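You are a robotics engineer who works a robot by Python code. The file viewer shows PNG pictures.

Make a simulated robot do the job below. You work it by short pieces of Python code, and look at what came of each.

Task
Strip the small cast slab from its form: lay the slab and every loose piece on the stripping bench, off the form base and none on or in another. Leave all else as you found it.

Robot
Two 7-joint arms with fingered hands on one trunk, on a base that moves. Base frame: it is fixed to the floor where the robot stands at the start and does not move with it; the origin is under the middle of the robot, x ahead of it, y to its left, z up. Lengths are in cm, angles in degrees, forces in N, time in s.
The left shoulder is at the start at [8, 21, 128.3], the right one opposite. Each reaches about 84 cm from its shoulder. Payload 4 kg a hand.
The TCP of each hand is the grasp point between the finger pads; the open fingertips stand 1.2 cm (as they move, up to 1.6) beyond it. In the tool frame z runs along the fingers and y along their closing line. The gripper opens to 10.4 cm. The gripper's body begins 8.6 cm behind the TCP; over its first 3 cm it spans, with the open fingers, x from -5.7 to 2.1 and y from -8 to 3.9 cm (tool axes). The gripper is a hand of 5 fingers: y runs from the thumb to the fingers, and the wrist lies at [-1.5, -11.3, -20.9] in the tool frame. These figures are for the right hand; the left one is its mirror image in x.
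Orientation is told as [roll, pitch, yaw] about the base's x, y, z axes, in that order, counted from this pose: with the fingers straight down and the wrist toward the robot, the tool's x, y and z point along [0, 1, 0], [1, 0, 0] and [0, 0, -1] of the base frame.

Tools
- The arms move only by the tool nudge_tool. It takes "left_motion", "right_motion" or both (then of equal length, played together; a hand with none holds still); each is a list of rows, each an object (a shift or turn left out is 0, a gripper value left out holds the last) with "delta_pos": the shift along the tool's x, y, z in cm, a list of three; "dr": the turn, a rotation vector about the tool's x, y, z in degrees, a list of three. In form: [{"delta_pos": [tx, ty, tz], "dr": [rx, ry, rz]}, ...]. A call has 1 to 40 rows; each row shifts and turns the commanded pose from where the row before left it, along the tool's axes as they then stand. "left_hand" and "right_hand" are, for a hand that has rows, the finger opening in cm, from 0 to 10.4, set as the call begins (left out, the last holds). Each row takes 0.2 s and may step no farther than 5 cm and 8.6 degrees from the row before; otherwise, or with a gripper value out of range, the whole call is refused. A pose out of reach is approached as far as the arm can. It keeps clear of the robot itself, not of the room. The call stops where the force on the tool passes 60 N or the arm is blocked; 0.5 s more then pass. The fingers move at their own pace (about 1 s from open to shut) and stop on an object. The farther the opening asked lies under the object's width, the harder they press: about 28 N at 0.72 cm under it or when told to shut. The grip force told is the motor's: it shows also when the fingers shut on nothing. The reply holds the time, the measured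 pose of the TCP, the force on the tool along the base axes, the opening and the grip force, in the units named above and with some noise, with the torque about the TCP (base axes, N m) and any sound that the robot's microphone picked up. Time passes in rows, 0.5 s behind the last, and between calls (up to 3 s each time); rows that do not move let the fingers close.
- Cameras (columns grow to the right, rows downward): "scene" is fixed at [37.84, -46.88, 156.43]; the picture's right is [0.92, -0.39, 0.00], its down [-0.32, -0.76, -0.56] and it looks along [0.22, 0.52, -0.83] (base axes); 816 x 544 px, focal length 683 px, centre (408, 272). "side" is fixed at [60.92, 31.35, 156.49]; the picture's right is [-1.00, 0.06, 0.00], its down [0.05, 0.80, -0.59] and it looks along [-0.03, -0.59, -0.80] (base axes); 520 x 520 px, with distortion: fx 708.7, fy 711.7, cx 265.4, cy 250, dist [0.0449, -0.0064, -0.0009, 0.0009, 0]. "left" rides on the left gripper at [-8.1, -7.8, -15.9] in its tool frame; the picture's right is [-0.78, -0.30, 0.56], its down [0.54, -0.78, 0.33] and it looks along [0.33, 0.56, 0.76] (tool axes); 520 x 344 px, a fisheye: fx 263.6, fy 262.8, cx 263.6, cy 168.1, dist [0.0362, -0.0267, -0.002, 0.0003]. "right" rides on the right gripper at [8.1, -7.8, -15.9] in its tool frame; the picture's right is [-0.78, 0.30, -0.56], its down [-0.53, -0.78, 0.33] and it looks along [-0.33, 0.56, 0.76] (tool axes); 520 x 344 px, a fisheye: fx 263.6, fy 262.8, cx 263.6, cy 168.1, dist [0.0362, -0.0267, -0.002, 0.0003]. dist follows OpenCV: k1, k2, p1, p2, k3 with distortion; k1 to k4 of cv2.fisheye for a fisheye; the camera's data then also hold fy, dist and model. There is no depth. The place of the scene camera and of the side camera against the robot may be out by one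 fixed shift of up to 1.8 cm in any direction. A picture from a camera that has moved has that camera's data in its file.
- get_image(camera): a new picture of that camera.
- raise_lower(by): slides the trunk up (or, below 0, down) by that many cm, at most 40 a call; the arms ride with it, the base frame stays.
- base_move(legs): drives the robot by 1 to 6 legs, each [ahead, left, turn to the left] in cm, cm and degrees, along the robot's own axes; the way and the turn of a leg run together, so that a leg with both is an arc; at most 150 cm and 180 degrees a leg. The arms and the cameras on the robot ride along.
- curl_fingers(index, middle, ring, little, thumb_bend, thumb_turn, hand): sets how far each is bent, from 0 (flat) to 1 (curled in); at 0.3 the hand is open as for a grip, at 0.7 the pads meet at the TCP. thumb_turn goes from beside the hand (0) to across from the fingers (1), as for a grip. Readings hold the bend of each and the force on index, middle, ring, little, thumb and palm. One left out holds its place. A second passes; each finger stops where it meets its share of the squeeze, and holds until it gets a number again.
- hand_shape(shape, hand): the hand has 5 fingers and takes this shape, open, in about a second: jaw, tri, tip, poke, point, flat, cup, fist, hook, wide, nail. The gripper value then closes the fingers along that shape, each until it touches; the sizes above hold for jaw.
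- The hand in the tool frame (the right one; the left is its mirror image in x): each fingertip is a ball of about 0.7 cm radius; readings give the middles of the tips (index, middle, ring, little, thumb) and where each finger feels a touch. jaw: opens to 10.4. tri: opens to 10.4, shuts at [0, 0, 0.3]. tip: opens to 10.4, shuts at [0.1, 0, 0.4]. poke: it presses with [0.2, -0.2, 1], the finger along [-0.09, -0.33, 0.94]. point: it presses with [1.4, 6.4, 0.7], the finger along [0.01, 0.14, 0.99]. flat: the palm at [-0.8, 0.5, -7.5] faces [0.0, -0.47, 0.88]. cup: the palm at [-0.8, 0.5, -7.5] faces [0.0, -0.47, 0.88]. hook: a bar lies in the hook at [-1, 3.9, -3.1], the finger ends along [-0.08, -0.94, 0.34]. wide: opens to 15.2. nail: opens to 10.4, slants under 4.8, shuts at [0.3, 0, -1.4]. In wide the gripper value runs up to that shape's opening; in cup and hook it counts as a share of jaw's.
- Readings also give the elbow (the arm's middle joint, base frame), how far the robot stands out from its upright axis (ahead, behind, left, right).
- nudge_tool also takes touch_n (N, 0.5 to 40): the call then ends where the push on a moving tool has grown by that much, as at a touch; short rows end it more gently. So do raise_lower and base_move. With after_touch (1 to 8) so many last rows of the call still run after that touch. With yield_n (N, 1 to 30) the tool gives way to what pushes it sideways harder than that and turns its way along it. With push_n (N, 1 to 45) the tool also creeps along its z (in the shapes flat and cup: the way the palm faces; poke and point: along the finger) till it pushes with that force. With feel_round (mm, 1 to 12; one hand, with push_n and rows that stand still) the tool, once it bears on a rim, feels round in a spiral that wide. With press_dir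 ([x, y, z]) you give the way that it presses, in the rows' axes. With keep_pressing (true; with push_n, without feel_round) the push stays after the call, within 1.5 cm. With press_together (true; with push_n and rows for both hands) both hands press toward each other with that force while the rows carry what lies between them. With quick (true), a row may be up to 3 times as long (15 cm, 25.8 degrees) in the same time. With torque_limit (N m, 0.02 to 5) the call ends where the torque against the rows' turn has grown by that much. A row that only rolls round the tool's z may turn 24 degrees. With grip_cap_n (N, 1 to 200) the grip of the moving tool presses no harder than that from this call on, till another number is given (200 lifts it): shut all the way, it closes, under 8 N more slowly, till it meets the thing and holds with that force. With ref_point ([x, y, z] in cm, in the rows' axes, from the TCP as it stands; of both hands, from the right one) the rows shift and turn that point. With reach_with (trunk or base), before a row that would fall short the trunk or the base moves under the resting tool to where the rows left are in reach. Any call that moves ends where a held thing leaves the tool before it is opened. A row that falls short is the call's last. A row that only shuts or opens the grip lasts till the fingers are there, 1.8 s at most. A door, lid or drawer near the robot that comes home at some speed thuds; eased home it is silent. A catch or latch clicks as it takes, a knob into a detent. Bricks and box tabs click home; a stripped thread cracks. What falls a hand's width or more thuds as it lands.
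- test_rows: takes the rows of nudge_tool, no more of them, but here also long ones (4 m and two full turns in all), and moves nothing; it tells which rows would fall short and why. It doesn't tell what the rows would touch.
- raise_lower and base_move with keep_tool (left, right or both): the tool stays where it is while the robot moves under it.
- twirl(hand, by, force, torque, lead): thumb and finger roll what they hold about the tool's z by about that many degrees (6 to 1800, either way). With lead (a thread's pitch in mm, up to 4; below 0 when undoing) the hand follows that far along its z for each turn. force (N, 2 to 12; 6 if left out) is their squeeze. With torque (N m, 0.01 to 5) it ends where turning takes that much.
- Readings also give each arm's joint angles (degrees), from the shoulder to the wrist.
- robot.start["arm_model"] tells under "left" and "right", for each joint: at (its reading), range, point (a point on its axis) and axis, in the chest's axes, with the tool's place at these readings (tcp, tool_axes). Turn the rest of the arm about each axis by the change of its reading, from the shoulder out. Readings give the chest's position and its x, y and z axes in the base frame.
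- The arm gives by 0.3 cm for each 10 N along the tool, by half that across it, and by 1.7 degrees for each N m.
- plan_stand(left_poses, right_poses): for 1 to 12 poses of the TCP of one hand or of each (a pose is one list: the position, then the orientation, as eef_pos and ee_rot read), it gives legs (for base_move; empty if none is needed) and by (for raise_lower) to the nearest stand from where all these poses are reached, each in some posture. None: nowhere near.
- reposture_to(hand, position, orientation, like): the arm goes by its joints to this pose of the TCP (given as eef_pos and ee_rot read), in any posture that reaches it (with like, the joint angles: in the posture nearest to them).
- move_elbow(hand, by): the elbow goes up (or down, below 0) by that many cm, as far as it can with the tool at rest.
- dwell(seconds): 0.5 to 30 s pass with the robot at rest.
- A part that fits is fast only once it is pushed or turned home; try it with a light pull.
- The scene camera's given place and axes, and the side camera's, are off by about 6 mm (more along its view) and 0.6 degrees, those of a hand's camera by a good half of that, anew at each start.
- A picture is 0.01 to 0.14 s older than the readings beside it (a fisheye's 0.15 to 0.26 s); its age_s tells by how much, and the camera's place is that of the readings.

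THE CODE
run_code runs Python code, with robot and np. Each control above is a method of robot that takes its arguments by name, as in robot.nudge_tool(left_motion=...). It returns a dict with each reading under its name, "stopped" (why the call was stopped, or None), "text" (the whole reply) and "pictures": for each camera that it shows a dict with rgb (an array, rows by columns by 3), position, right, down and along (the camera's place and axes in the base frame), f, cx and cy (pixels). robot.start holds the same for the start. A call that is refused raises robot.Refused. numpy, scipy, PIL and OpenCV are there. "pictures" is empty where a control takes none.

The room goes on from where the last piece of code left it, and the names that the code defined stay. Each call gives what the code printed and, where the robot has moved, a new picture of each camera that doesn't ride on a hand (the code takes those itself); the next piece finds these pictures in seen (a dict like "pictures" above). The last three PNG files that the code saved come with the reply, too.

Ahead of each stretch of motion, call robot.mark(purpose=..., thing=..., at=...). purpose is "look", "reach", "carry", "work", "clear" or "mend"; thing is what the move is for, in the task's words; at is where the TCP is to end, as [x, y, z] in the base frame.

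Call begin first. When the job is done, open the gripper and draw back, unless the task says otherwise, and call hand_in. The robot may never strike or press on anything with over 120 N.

Request:
begin()

```text
The code runs in /workdir/runs/start0.
t: 0.0
left_eef_pos: [55.56, 13.68, 106.02]
left_ee_rot: [0.0, 0.2, 0.0]
left_wrist_force: [-0.6, -0.5, -0.2]
left_moment: [-0.02, -0.02, 0.0]
left_width: 10.39
left_finger_force: 0.1
left_shape: jaw
left_bend: [0.3, 0.3, 0.3, 0.3, 0.3, 0.97]
left_finger forces: [0.1, 0.0, 0.1, 0.0, 0.0, 0.0]
left_fingertips: [[-0.56, 5.8, 0.36], [1.08, 5.85, 0.42], [2.84, 5.98, -0.06], [4.28, 5.69, -1.86], [0.02, -5.94, 0.19]]
left_joint angles: [-5.8, 39.5, -4.5, 97.5, -3.3, -100.3, 8.5]
left_elbow: [25.44, 19.44, 103.69]
right_eef_pos: [35.2, -24.41, 103.7]
right_ee_rot: [-0.1, 0.0, -0.1]
right_wrist_force: [0.1, 0.2, -0.3]
right_moment: [-0.03, 0.01, -0.03]
right_width: 10.36
right_finger_force: 0.1
right_shape: jaw
right_bend: [0.3, 0.3, 0.3, 0.3, 0.3, 0.97]
right_finger forces: [0.0, 0.1, 0.0, 0.0, 0.0, 0.1]
right_fingertips: [[0.59, 5.83, 0.31], [-1.01, 5.9, 0.39], [-2.83, 5.84, 0.04], [-4.3, 5.67, -1.89], [0.0, -5.9, 0.14]]
right_joint angles: [3.5, 7.6, 14.3, 140.2, 9.7, -111.6, -11.7]
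right_elbow: [10.18, -20.84, 98.48]
trunk travel left (down, up): [-65.8, 18.2]
robot x, y, heading: [0.21, -0.3, 0.0]
stands out: [63.3, 27.0, 28.0, 30.6]
chest position: [0.31, -0.15, 128.22]
chest axes: [[1.0, 0.0, -0.0021], [0.0, 1.0, 0.0002], [0.0021, -0.0002, 1.0]]
at 0 s; pictures: scene, side
```

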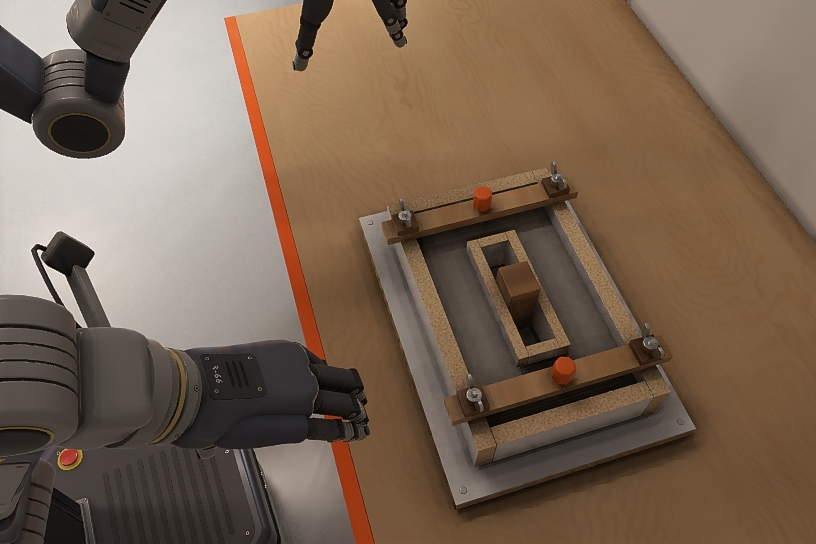

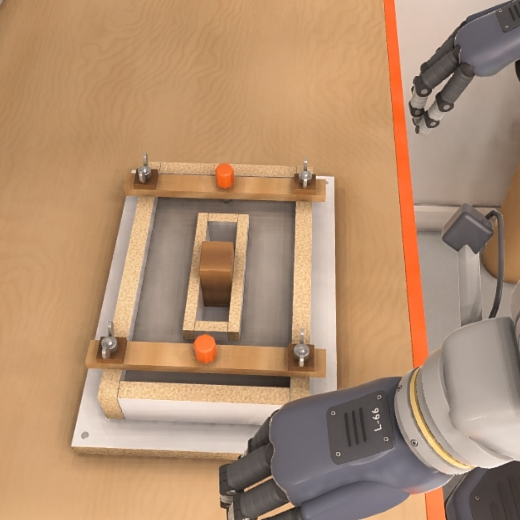

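```python
from PIL import Image
import cv2, json
print(robot.start.keys())
P=robot.start['pictures']
for k,v in P.items():
    print(k,{a:(b if a!='rgb' else b.shape) for a,b in v.items()})
def crop(img,box,s,name):
    im=Image.fromarray(img).crop(box); im=im.resize((int(im.width*s),int(im.height*s)),Image.LANCZOS); im.save(name)
crop(P['scene']['rgb'],(340,140,720,520),3.2,'a.png')
crop(P['side']['rgb'],(50,130,370,470),3.5,'b.png')
print(robot.start['arm_model'])
```

```text
dict_keys(['stopped', 'text', 't', 'left_eef_pos', 'left_ee_rot', 'left_wrist_force', 'left_moment', 'left_width', 'left_finger_force', 'left_shape', 'left_bend', 'left_finger forces', 'left_fingertips', 'left_joint angles', 'left_elbow', 'right_eef_pos', 'right_ee_rot', 'right_wrist_force', 'right_moment', 'right_width', 'right_finger_force', 'right_shape', 'right_bend', 'right_finger forces', 'right_fingertips', 'right_joint angles', 'right_elbow', 'trunk travel left (down, up)', 'robot x, y, heading', 'stands out', 'chest position', 'chest axes', 'pictures', 'arm_model'])
scene {'position': array([ 37.84, -46.88, 156.43]), 'right': array([ 0.921 , -0.3897,  0.    ]), 'down': array([-0.3227, -0.7628, -0.5604]), 'along': array([ 0.2184,  0.5161, -0.8283]), 'f': 682.9, 'cx': 408.0, 'cy': 272.0, 'age_s': 0.054, 'rgb': (544, 816, 3)}
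right {'position': array([ 27.3 , -16.31, 119.48]), 'right': array([ 0.2957, -0.7759,  0.5572]), 'down': array([-0.7779, -0.5342, -0.331 ]), 'along': array([ 0.5545, -0.3356, -0.7616]), 'f': 263.6, 'cx': 263.6, 'cy': 168.1, 'fy': 262.8, 'dist': array([ 0.0362, -0.0267, -0.002 ,  0.0003]), 'model': 'fisheye', 'age_s': 0.181, 'rgb': (344, 520, 3)}
left {'position': array([ 47.74,   5.48, 121.82]), 'right': array([-0.2967, -0.7761, -0.5565]), 'down': array([-0.7767,  0.5351, -0.3322]), 'along': array([ 0.5556,  0.3336, -0.7616]), 'f': 263.6, 'cx': 263.6, 'cy': 168.1, 'fy': 262.8, 'dist': array([ 0.0362, -0.0267, -0.002 ,  0.0003]), 'model': 'fisheye', 'age_s': 0.219, 'rgb': (344, 520, 3)}
side {'position': array([ 60.92,  31.35, 156.49]), 'right': array([-0.9983,  0.0578,  0.    ]), 'down': array([ 0.0465,  0.8032, -0.5939]), 'along': array([-0.0343, -0.5929, -0.8045]), 'f': 708.7, 'cx': 265.4, 'cy': 250.0, 'fy': 711.7, 'dist': array([ 0.0449, -0.0064, -0.0009,  0.0009,  0.    ]), 'model': 'radial', 'age_s': 0.095, 'rgb': (520, 520, 3)}
{'left': {'at': [-5.79, 39.47, -4.46, 97.48, -3.33, -100.29, 8.49], 'range': [[-107.0, 107.0], [-66.0, 124.0], [-147.0, 147.0], [2.0, 147.0], [-164.0, 164.0], [-115.0, 115.0], [-172.0, 172.0]], 'point': [[7.71, 21.03, 7.02], [7.72, 21.03, 0.02], [13.43, 20.45, -6.91], [25.24, 19.41, -24.37], [30.19, 18.18, -15.99], [43.8, 15.22, -1.09], [48.03, 15.22, -6.67]], 'axis': [[-0.0021, 0.0002, 1.0], [-0.1009, -0.9949, 0.0], [-0.6341, 0.0643, 0.7705], [-0.1603, -0.9858, -0.0496], [-0.6674, 0.1452, -0.7304], [-0.1177, -0.989, -0.0891], [-0.6043, 0.0001, 0.7968]], 'slides': [False, False, False, False, False, False, False], 'tcp': [55.21, 13.72, -21.98], 'tool_axes': [[0.0001, 1.0, -0.0001], [1.0, -0.0001, 0.0031], [0.0031, -0.0001, -1.0]]}, 'right':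 {'at': [3.54, 7.55, 14.32, 140.16, 9.71, -111.62, -11.74], 'range': [[-107.0, 107.0], [-66.0, 124.0], [-147.0, 147.0], [2.0, 147.0], [-164.0, 164.0], [-115.0, 115.0], [-172.0, 172.0]], 'point': [[7.71, -20.97, 7.03], [7.72, -20.97, 0.03], [8.92, -21.05, -8.89], [9.84, -20.61, -29.96], [13.04, -21.95, -20.79], [23.28, -25.82, -3.57], [27.51, -25.83, -9.15]], 'axis': [[0.0021, -0.0002, -1.0], [-0.0618, -0.9981, 0.0001], [0.1333, -0.0083, -0.991], [-0.3045, -0.9519, -0.0329], [0.5019, -0.1898, 0.8438], [-0.1637, -0.9788, -0.1228], [0.6046, -0.0012, -0.7966]], 'slides': [False, False, False, False, False, False, False], 'tcp': [34.7, -24.34, -24.46], 'tool_axes': [[0.0017, 1.0, -0.0002], [1.0, -0.0016, 0.0034], [0.0034, -0.0003, -1.0]]}}
at 0 s; pictures: a.png, b.png
```

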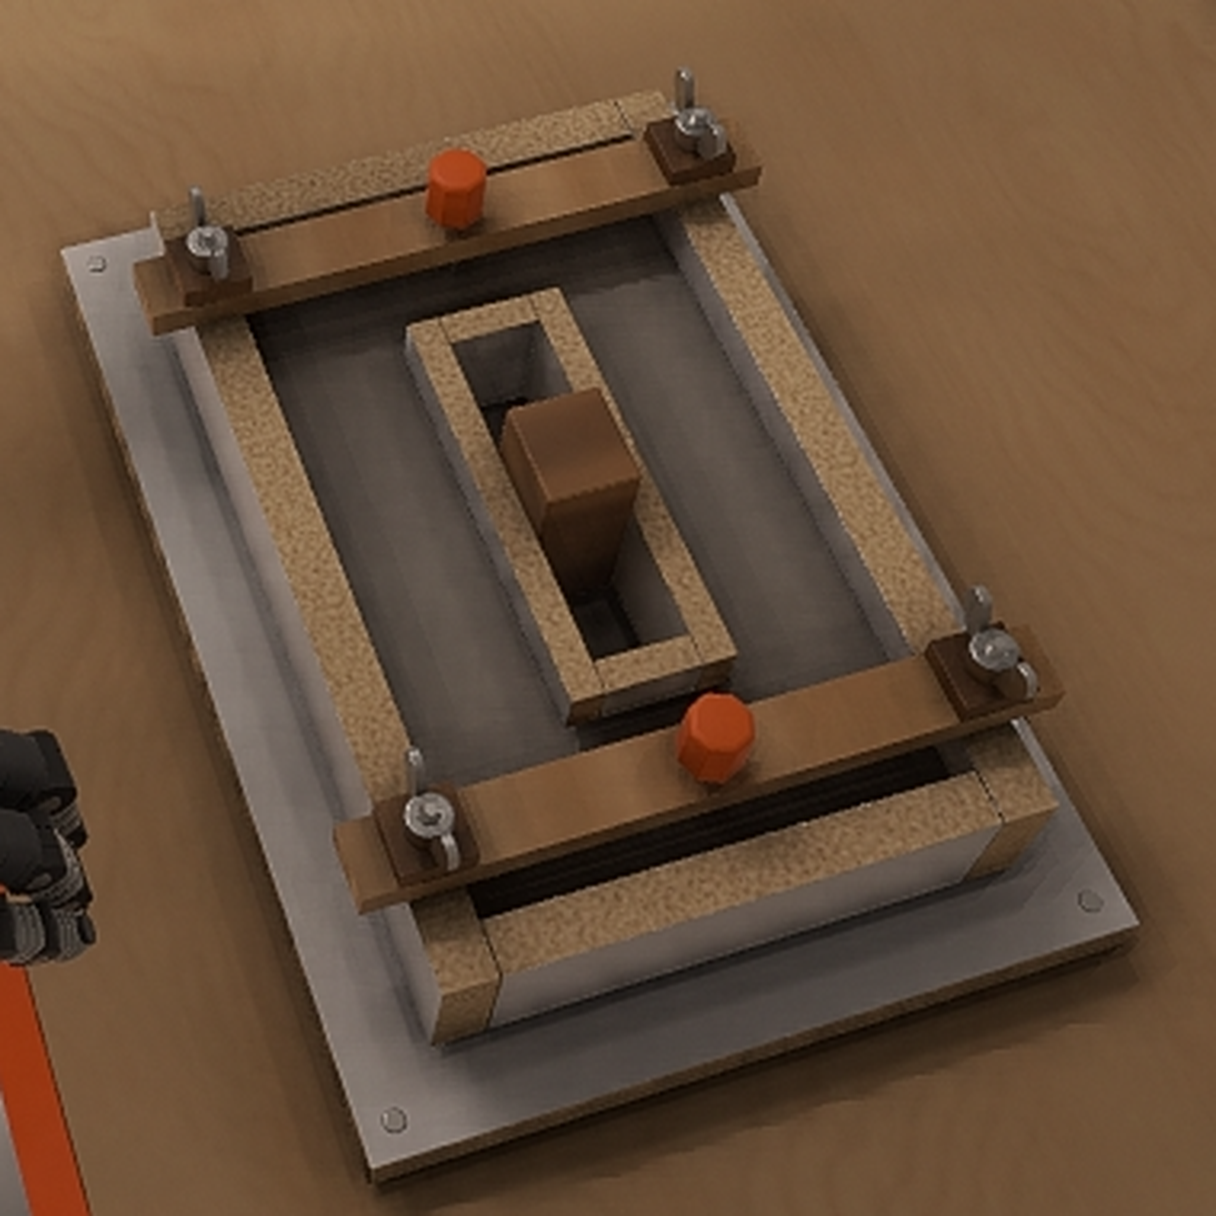

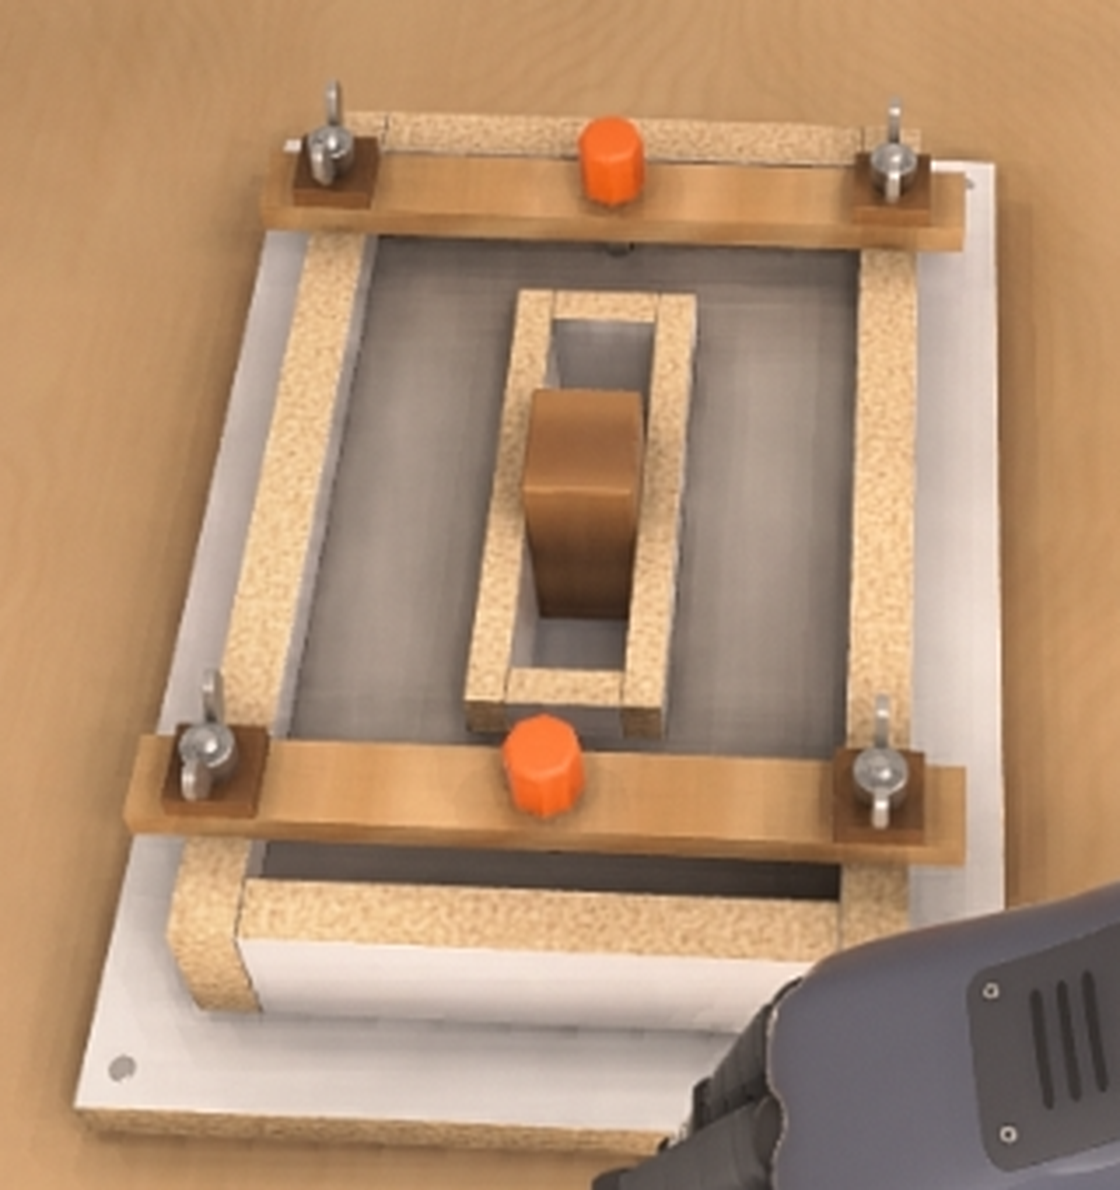

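```python
L=robot.get_image(camera='left'); R=robot.get_image(camera='right')
print(L.keys())
l=L['pictures']['left']; r=R['pictures']['right']
crop(l['rgb'],(0,0,520,344),2.5,'a.png')
crop(r['rgb'],(0,0,520,344),2.5,'b.png')
```

```text
dict_keys(['stopped', 'text', 'taken', 'pictures'])
at 0 s; pictures: a.png, b.png
```

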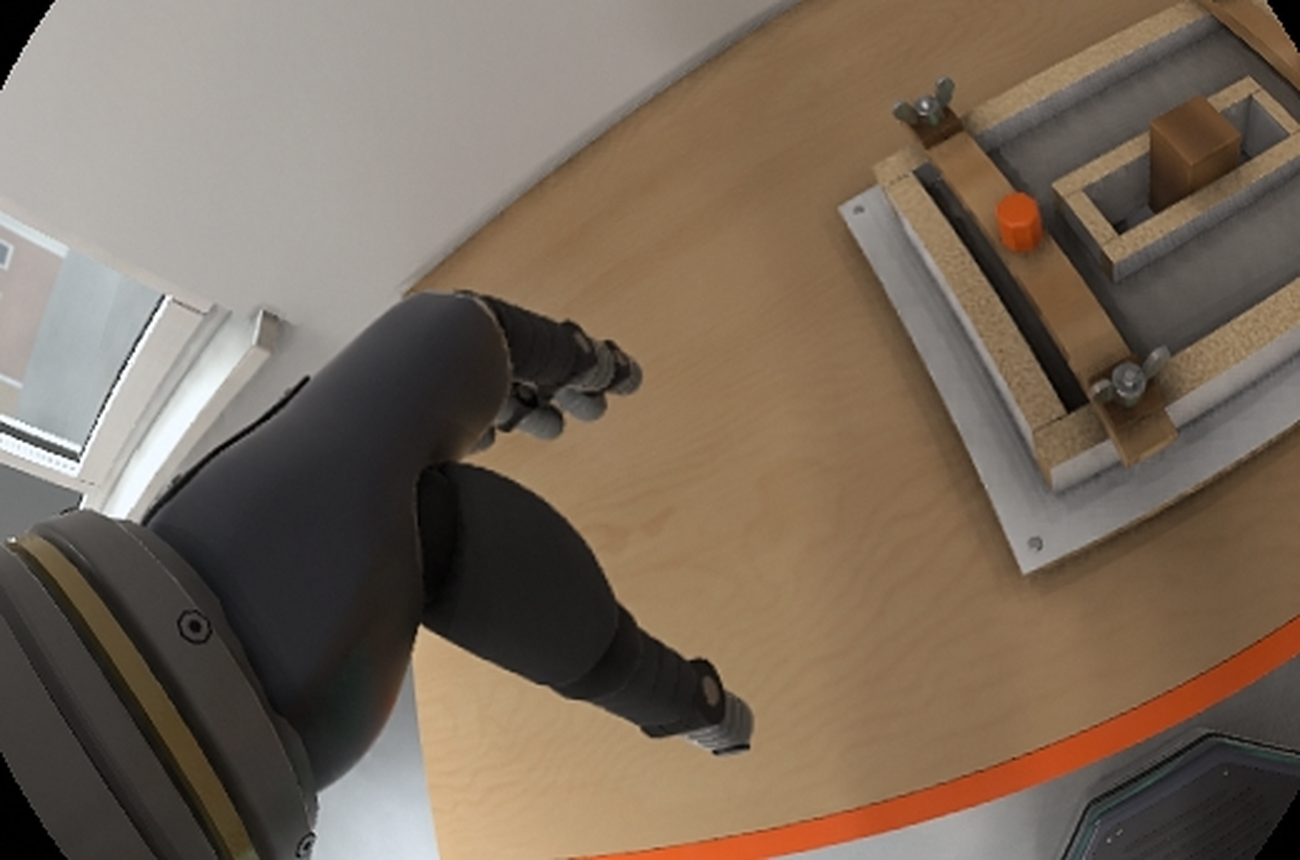

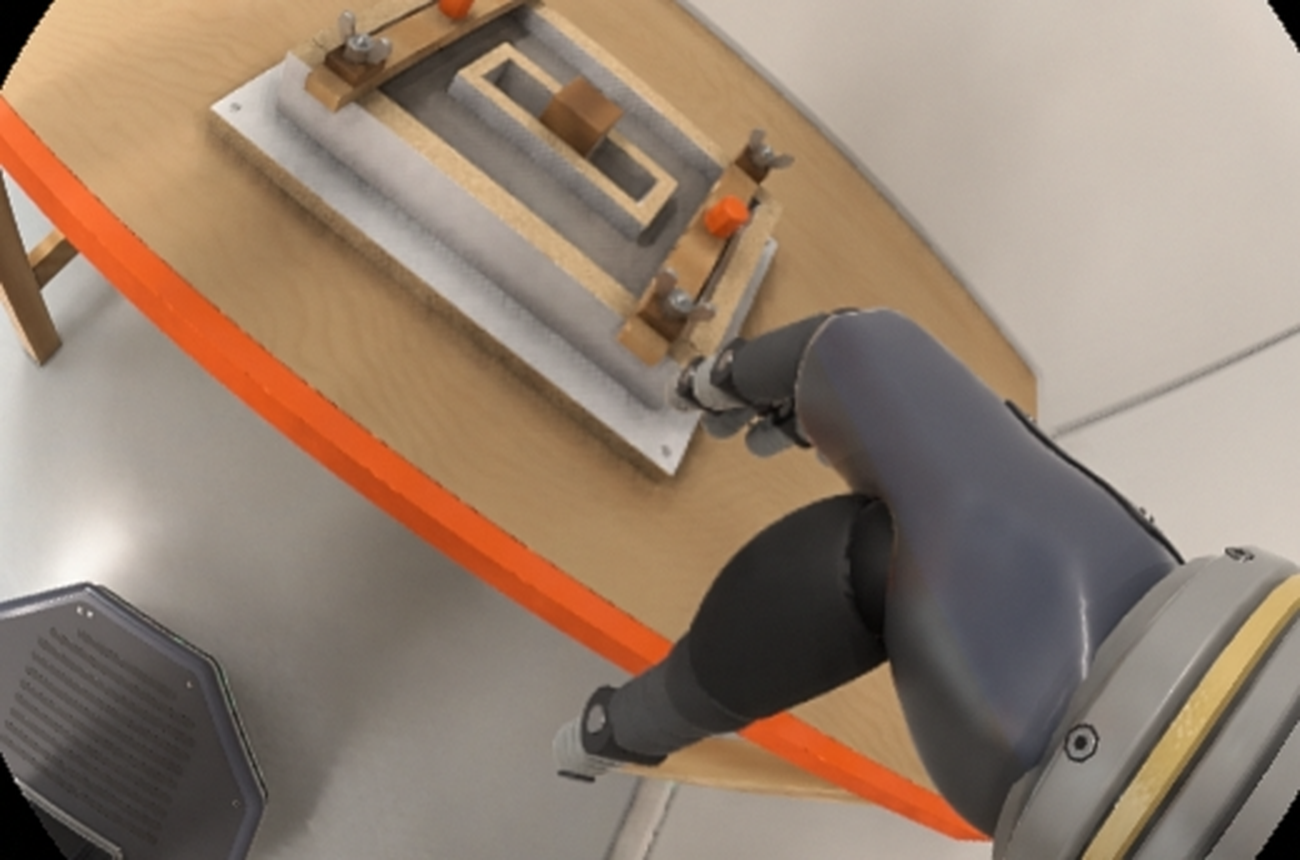

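```python
def grab(cam,n=6):
    ims=[];
    for i in range(n):
        p=robot.get_image(camera=cam)['pictures'][cam]; ims.append(p['rgb'].astype(float))
    q=dict(p); q['rgb']=np.clip(np.mean(ims,0)+.5,0,255).astype(np.uint8); return q
def Rm(c): return np.array([c['right'],c['down'],c['along']],float)
def proj(c,X):
    X=np.atleast_2d(np.array(X,float)); Y=(X-c['position'])@Rm(c).T
    fx=c['f']; fy=c.get('fy',fx); m=c.get('model')
    if m=='fisheye':
        r=np.hypot(Y[:,0],Y[:,1]); th=np.arctan2(r,Y[:,2]); k=c['dist']
        td=th*(1+k[0]*th**2+k[1]*th**4+k[2]*th**6+k[3]*th**8)
        x=Y[:,0]/np.maximum(r,1e-9)*td; y=Y[:,1]/np.maximum(r,1e-9)*td
    else:
        x=Y[:,0]/Y[:,2]; y=Y[:,1]/Y[:,2]
        if m=='radial':
            k1,k2,p1,p2,k3=c['dist']; r2=x*x+y*y; f=1+k1*r2+k2*r2**2+k3*r2**3
            x,y=x*f+2*p1*x*y+p2*(r2+2*x*x), y*f+p1*(r2+2*y*y)+2*p2*x*y
    return np.c_[fx*x+c['cx'],fy*y+c['cy']]
def ray(c,uv):
    fx=c['f']; fy=c.get('fy',fx); m=c.get('model')
    x=(uv[0]-c['cx'])/fx; y=(uv[1]-c['cy'])/fy
    if m=='fisheye':
        td=np.hypot(x,y); th=td; k=c['dist']
        for _ in range(30):
            th=td/(1+k[0]*th**2+k[1]*th**4+k[2]*th**6+k[3]*th**8)
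        d=np.array([x/td*np.sin(th),y/td*np.sin(th),np.cos(th)])
    else:
        if m=='radial':
            K=np.eye(3); x,y=cv2.undistortPoints(np.array([[[x,y]]]),K,np.array(c['dist']))[0,0]
        d=np.array([x,y,1.])
    d=d@Rm(c); return d/np.linalg.norm(d)
def onz(c,uv,z):
    d=ray(c,uv); p=c['position']; return p+d*(z-p[2])/d[2]
def tri(obs):
    A=np.zeros((3,3)); b=np.zeros(3)
    for c,uv in obs:
        d=ray(c,uv); M=np.eye(3)-np.outer(d,d); A+=M; b+=M@c['position']
    X=np.linalg.solve(A,b)
    return X,[np.round(proj(c,X)[0]-np.array(uv),1) for c,uv in obs]
from PIL import ImageDraw
def zoom(c,box,s,name,pts=None,grid=0,gain=1.0,lines=None):
    a=c['rgb'] if isinstance(c,dict) else c
    if gain!=1: a=np.clip(255*(a/255.)**(1/gain),0,255).astype(np.uint8)
    im=Image.fromarray(a).crop(box); im=im.resize((int(im.width*s),int(im.height*s)),Image.BICUBIC)
    d=ImageDraw.Draw(im)
    f=lambda u,v:((u+.5-box[0])*s,(v+.5-box[1])*s)
    if grid:
        for u in range((box[0]//grid+1)*grid,box[2],grid):
            x,_=f(u,0); d.line([(x,0),(x,8)],fill=(255,255,0)); d.text((x+2,8),str(u),fill=(255,255,0))
        for v in range((box[1]//grid+1)*grid,box[3],grid):
            _,y=f(0,v); d.line([(0,y),(8,y)],fill=(255,255,0)); d.text((10,y-5),str(v),fill=(255,255,0))
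    if pts is not None:
        for u,v in proj(c,pts):
            x,y=f(u,v); d.line([(x-5,y),(x+5,y)],fill=(0,255,0)); d.line([(x,y-5),(x,y+5)],fill=(0,255,0))
    if lines is not None:
        for A,B in lines:
            uv=proj(c,np.linspace(A,B,10)); d.line([f(*p) for p in uv],fill=(0,255,255))
    im.save(name)
S0=grab('scene');D0=grab('side');L0=grab('left');R0=grab('right')
zoom(S0,(370,150,600,260),6,'a.png',grid=20,gain=1.3)
zoom(S0,(430,310,700,480),5,'b.png',grid=20,gain=1.3)
zoom(L0,(320,0,520,240),5,'c.png',grid=20,gain=1.3)
```

```text
at 0 s; pictures: a.png, b.png, c.png
```

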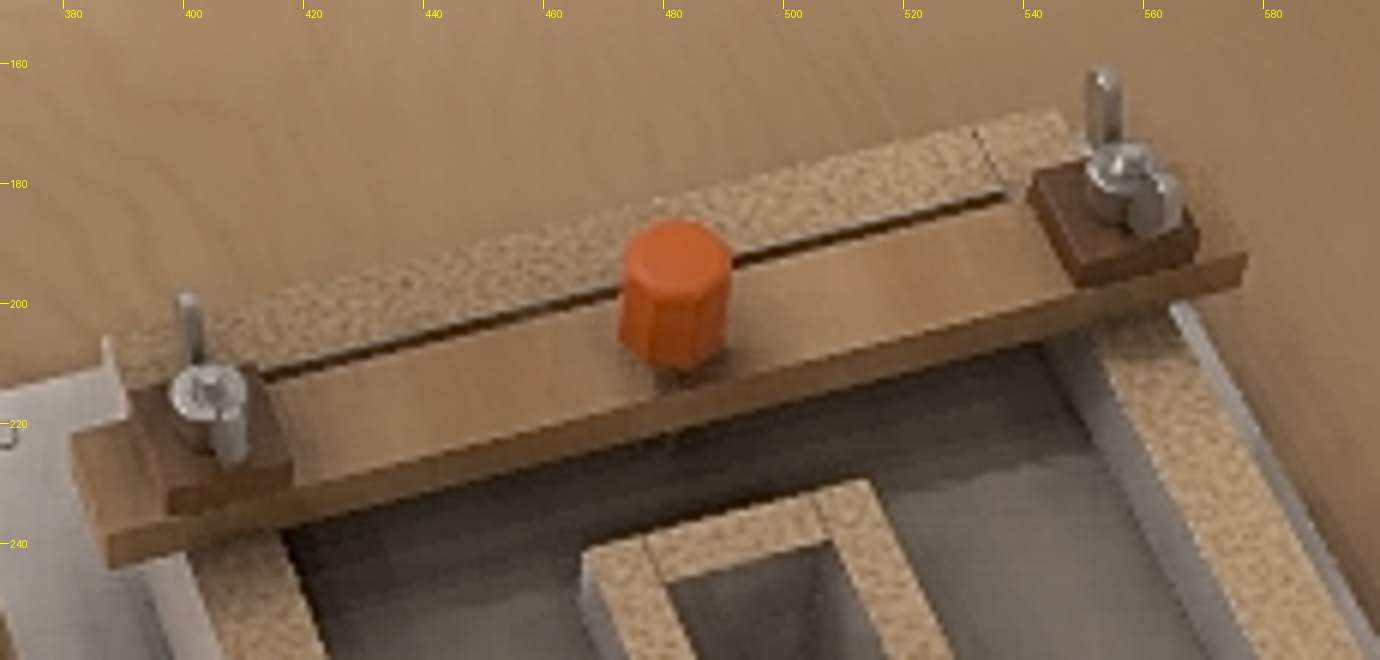

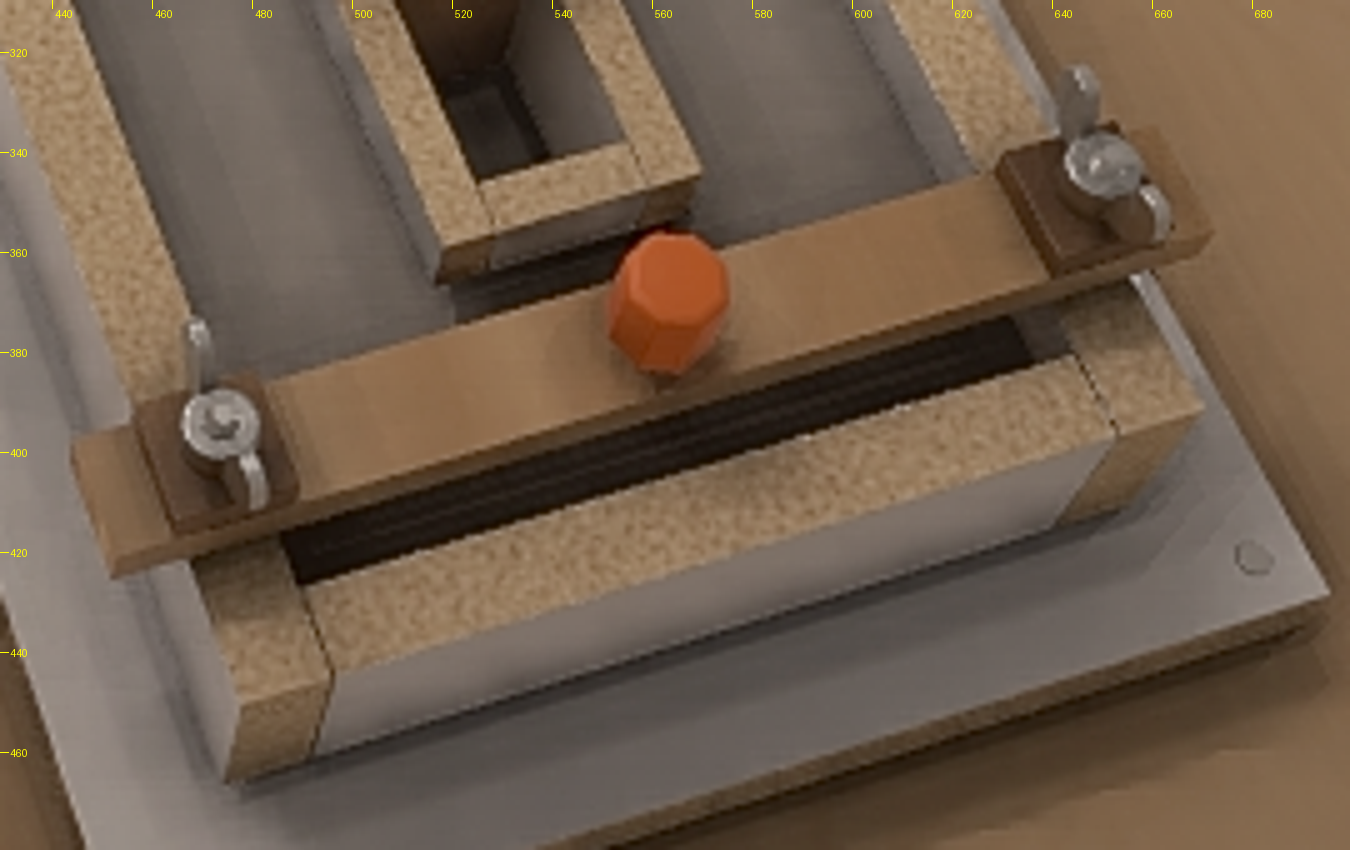

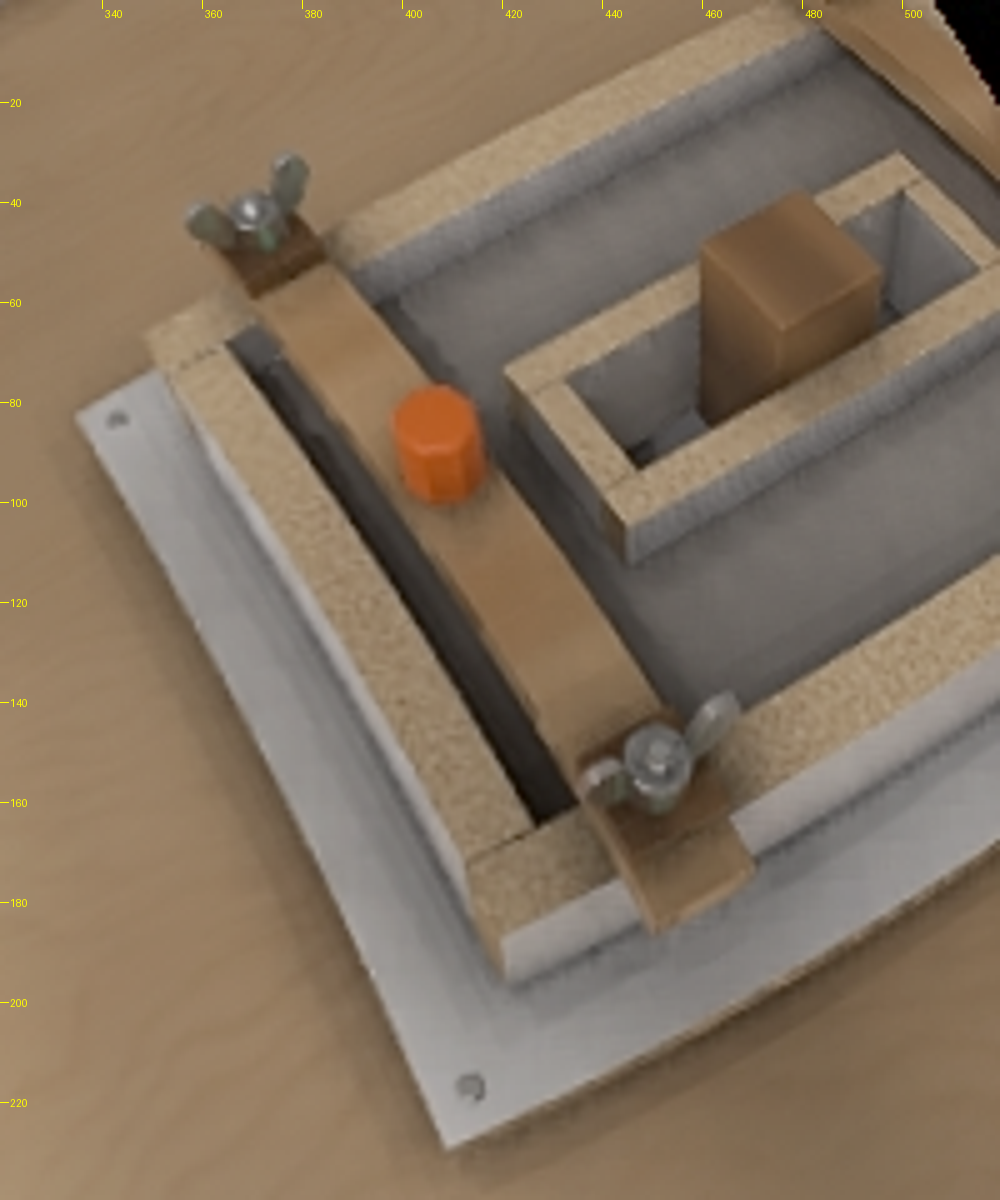

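```python
zoom(D0,(110,140,350,260),6,'a.png',grid=20)
zoom(D0,(60,300,350,470),5,'b.png',grid=20)
zoom(R0,(70,0,330,200),5.5,'c.png',grid=20)
```

```text
at 0 s; pictures: a.png, b.png, c.png
```

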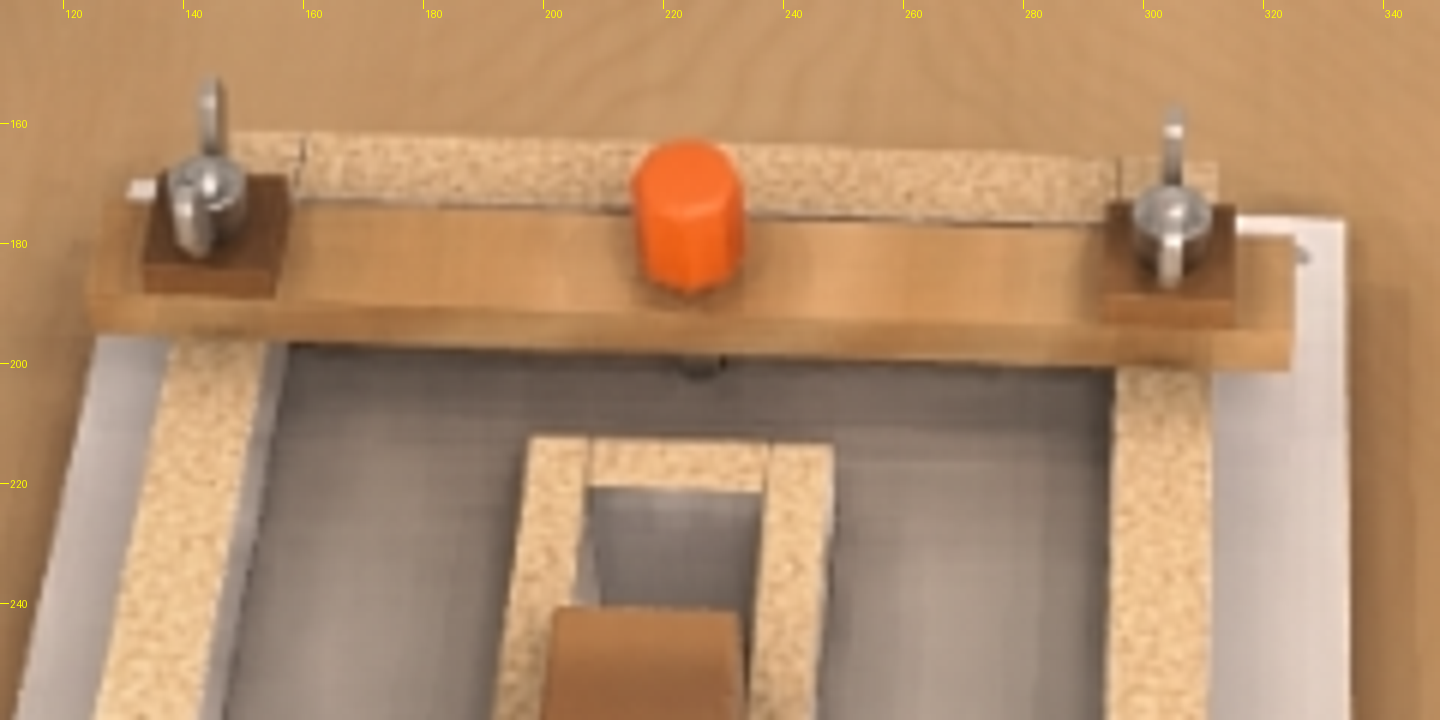

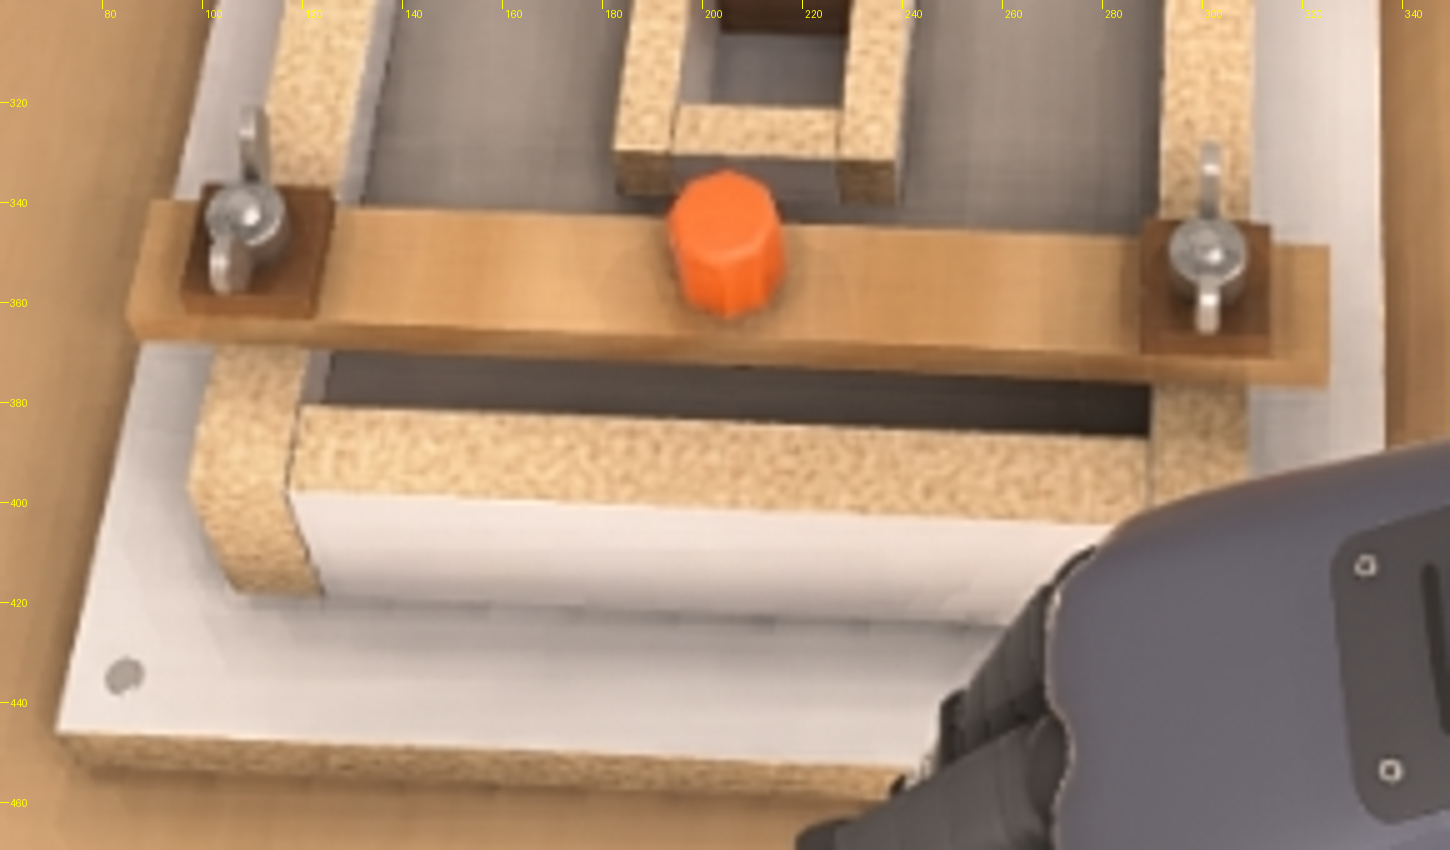

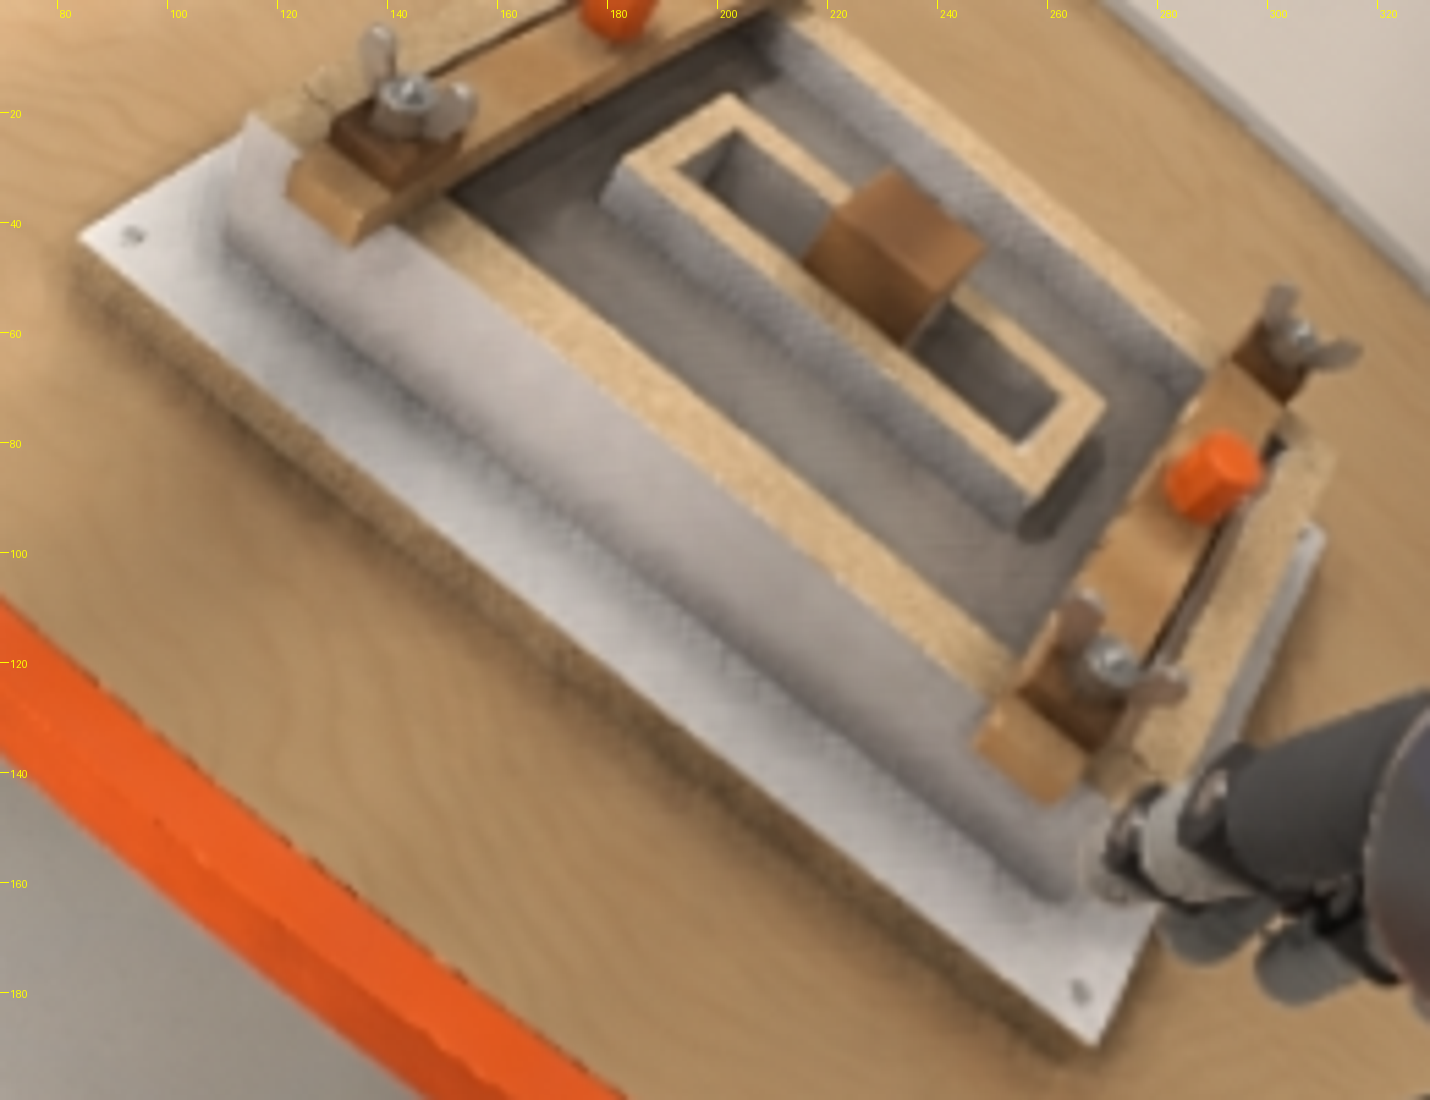

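```python
zoom(S0,(450,215,600,380),7,'a.png',grid=20,gain=1.3)
zoom(D0,(160,200,280,350),7,'b.png',grid=20)
zoom(S0,(340,190,520,520),4,'c.png',grid=20,gain=1.3)
```

```text
at 0 s; pictures: a.png, b.png, c.png
```

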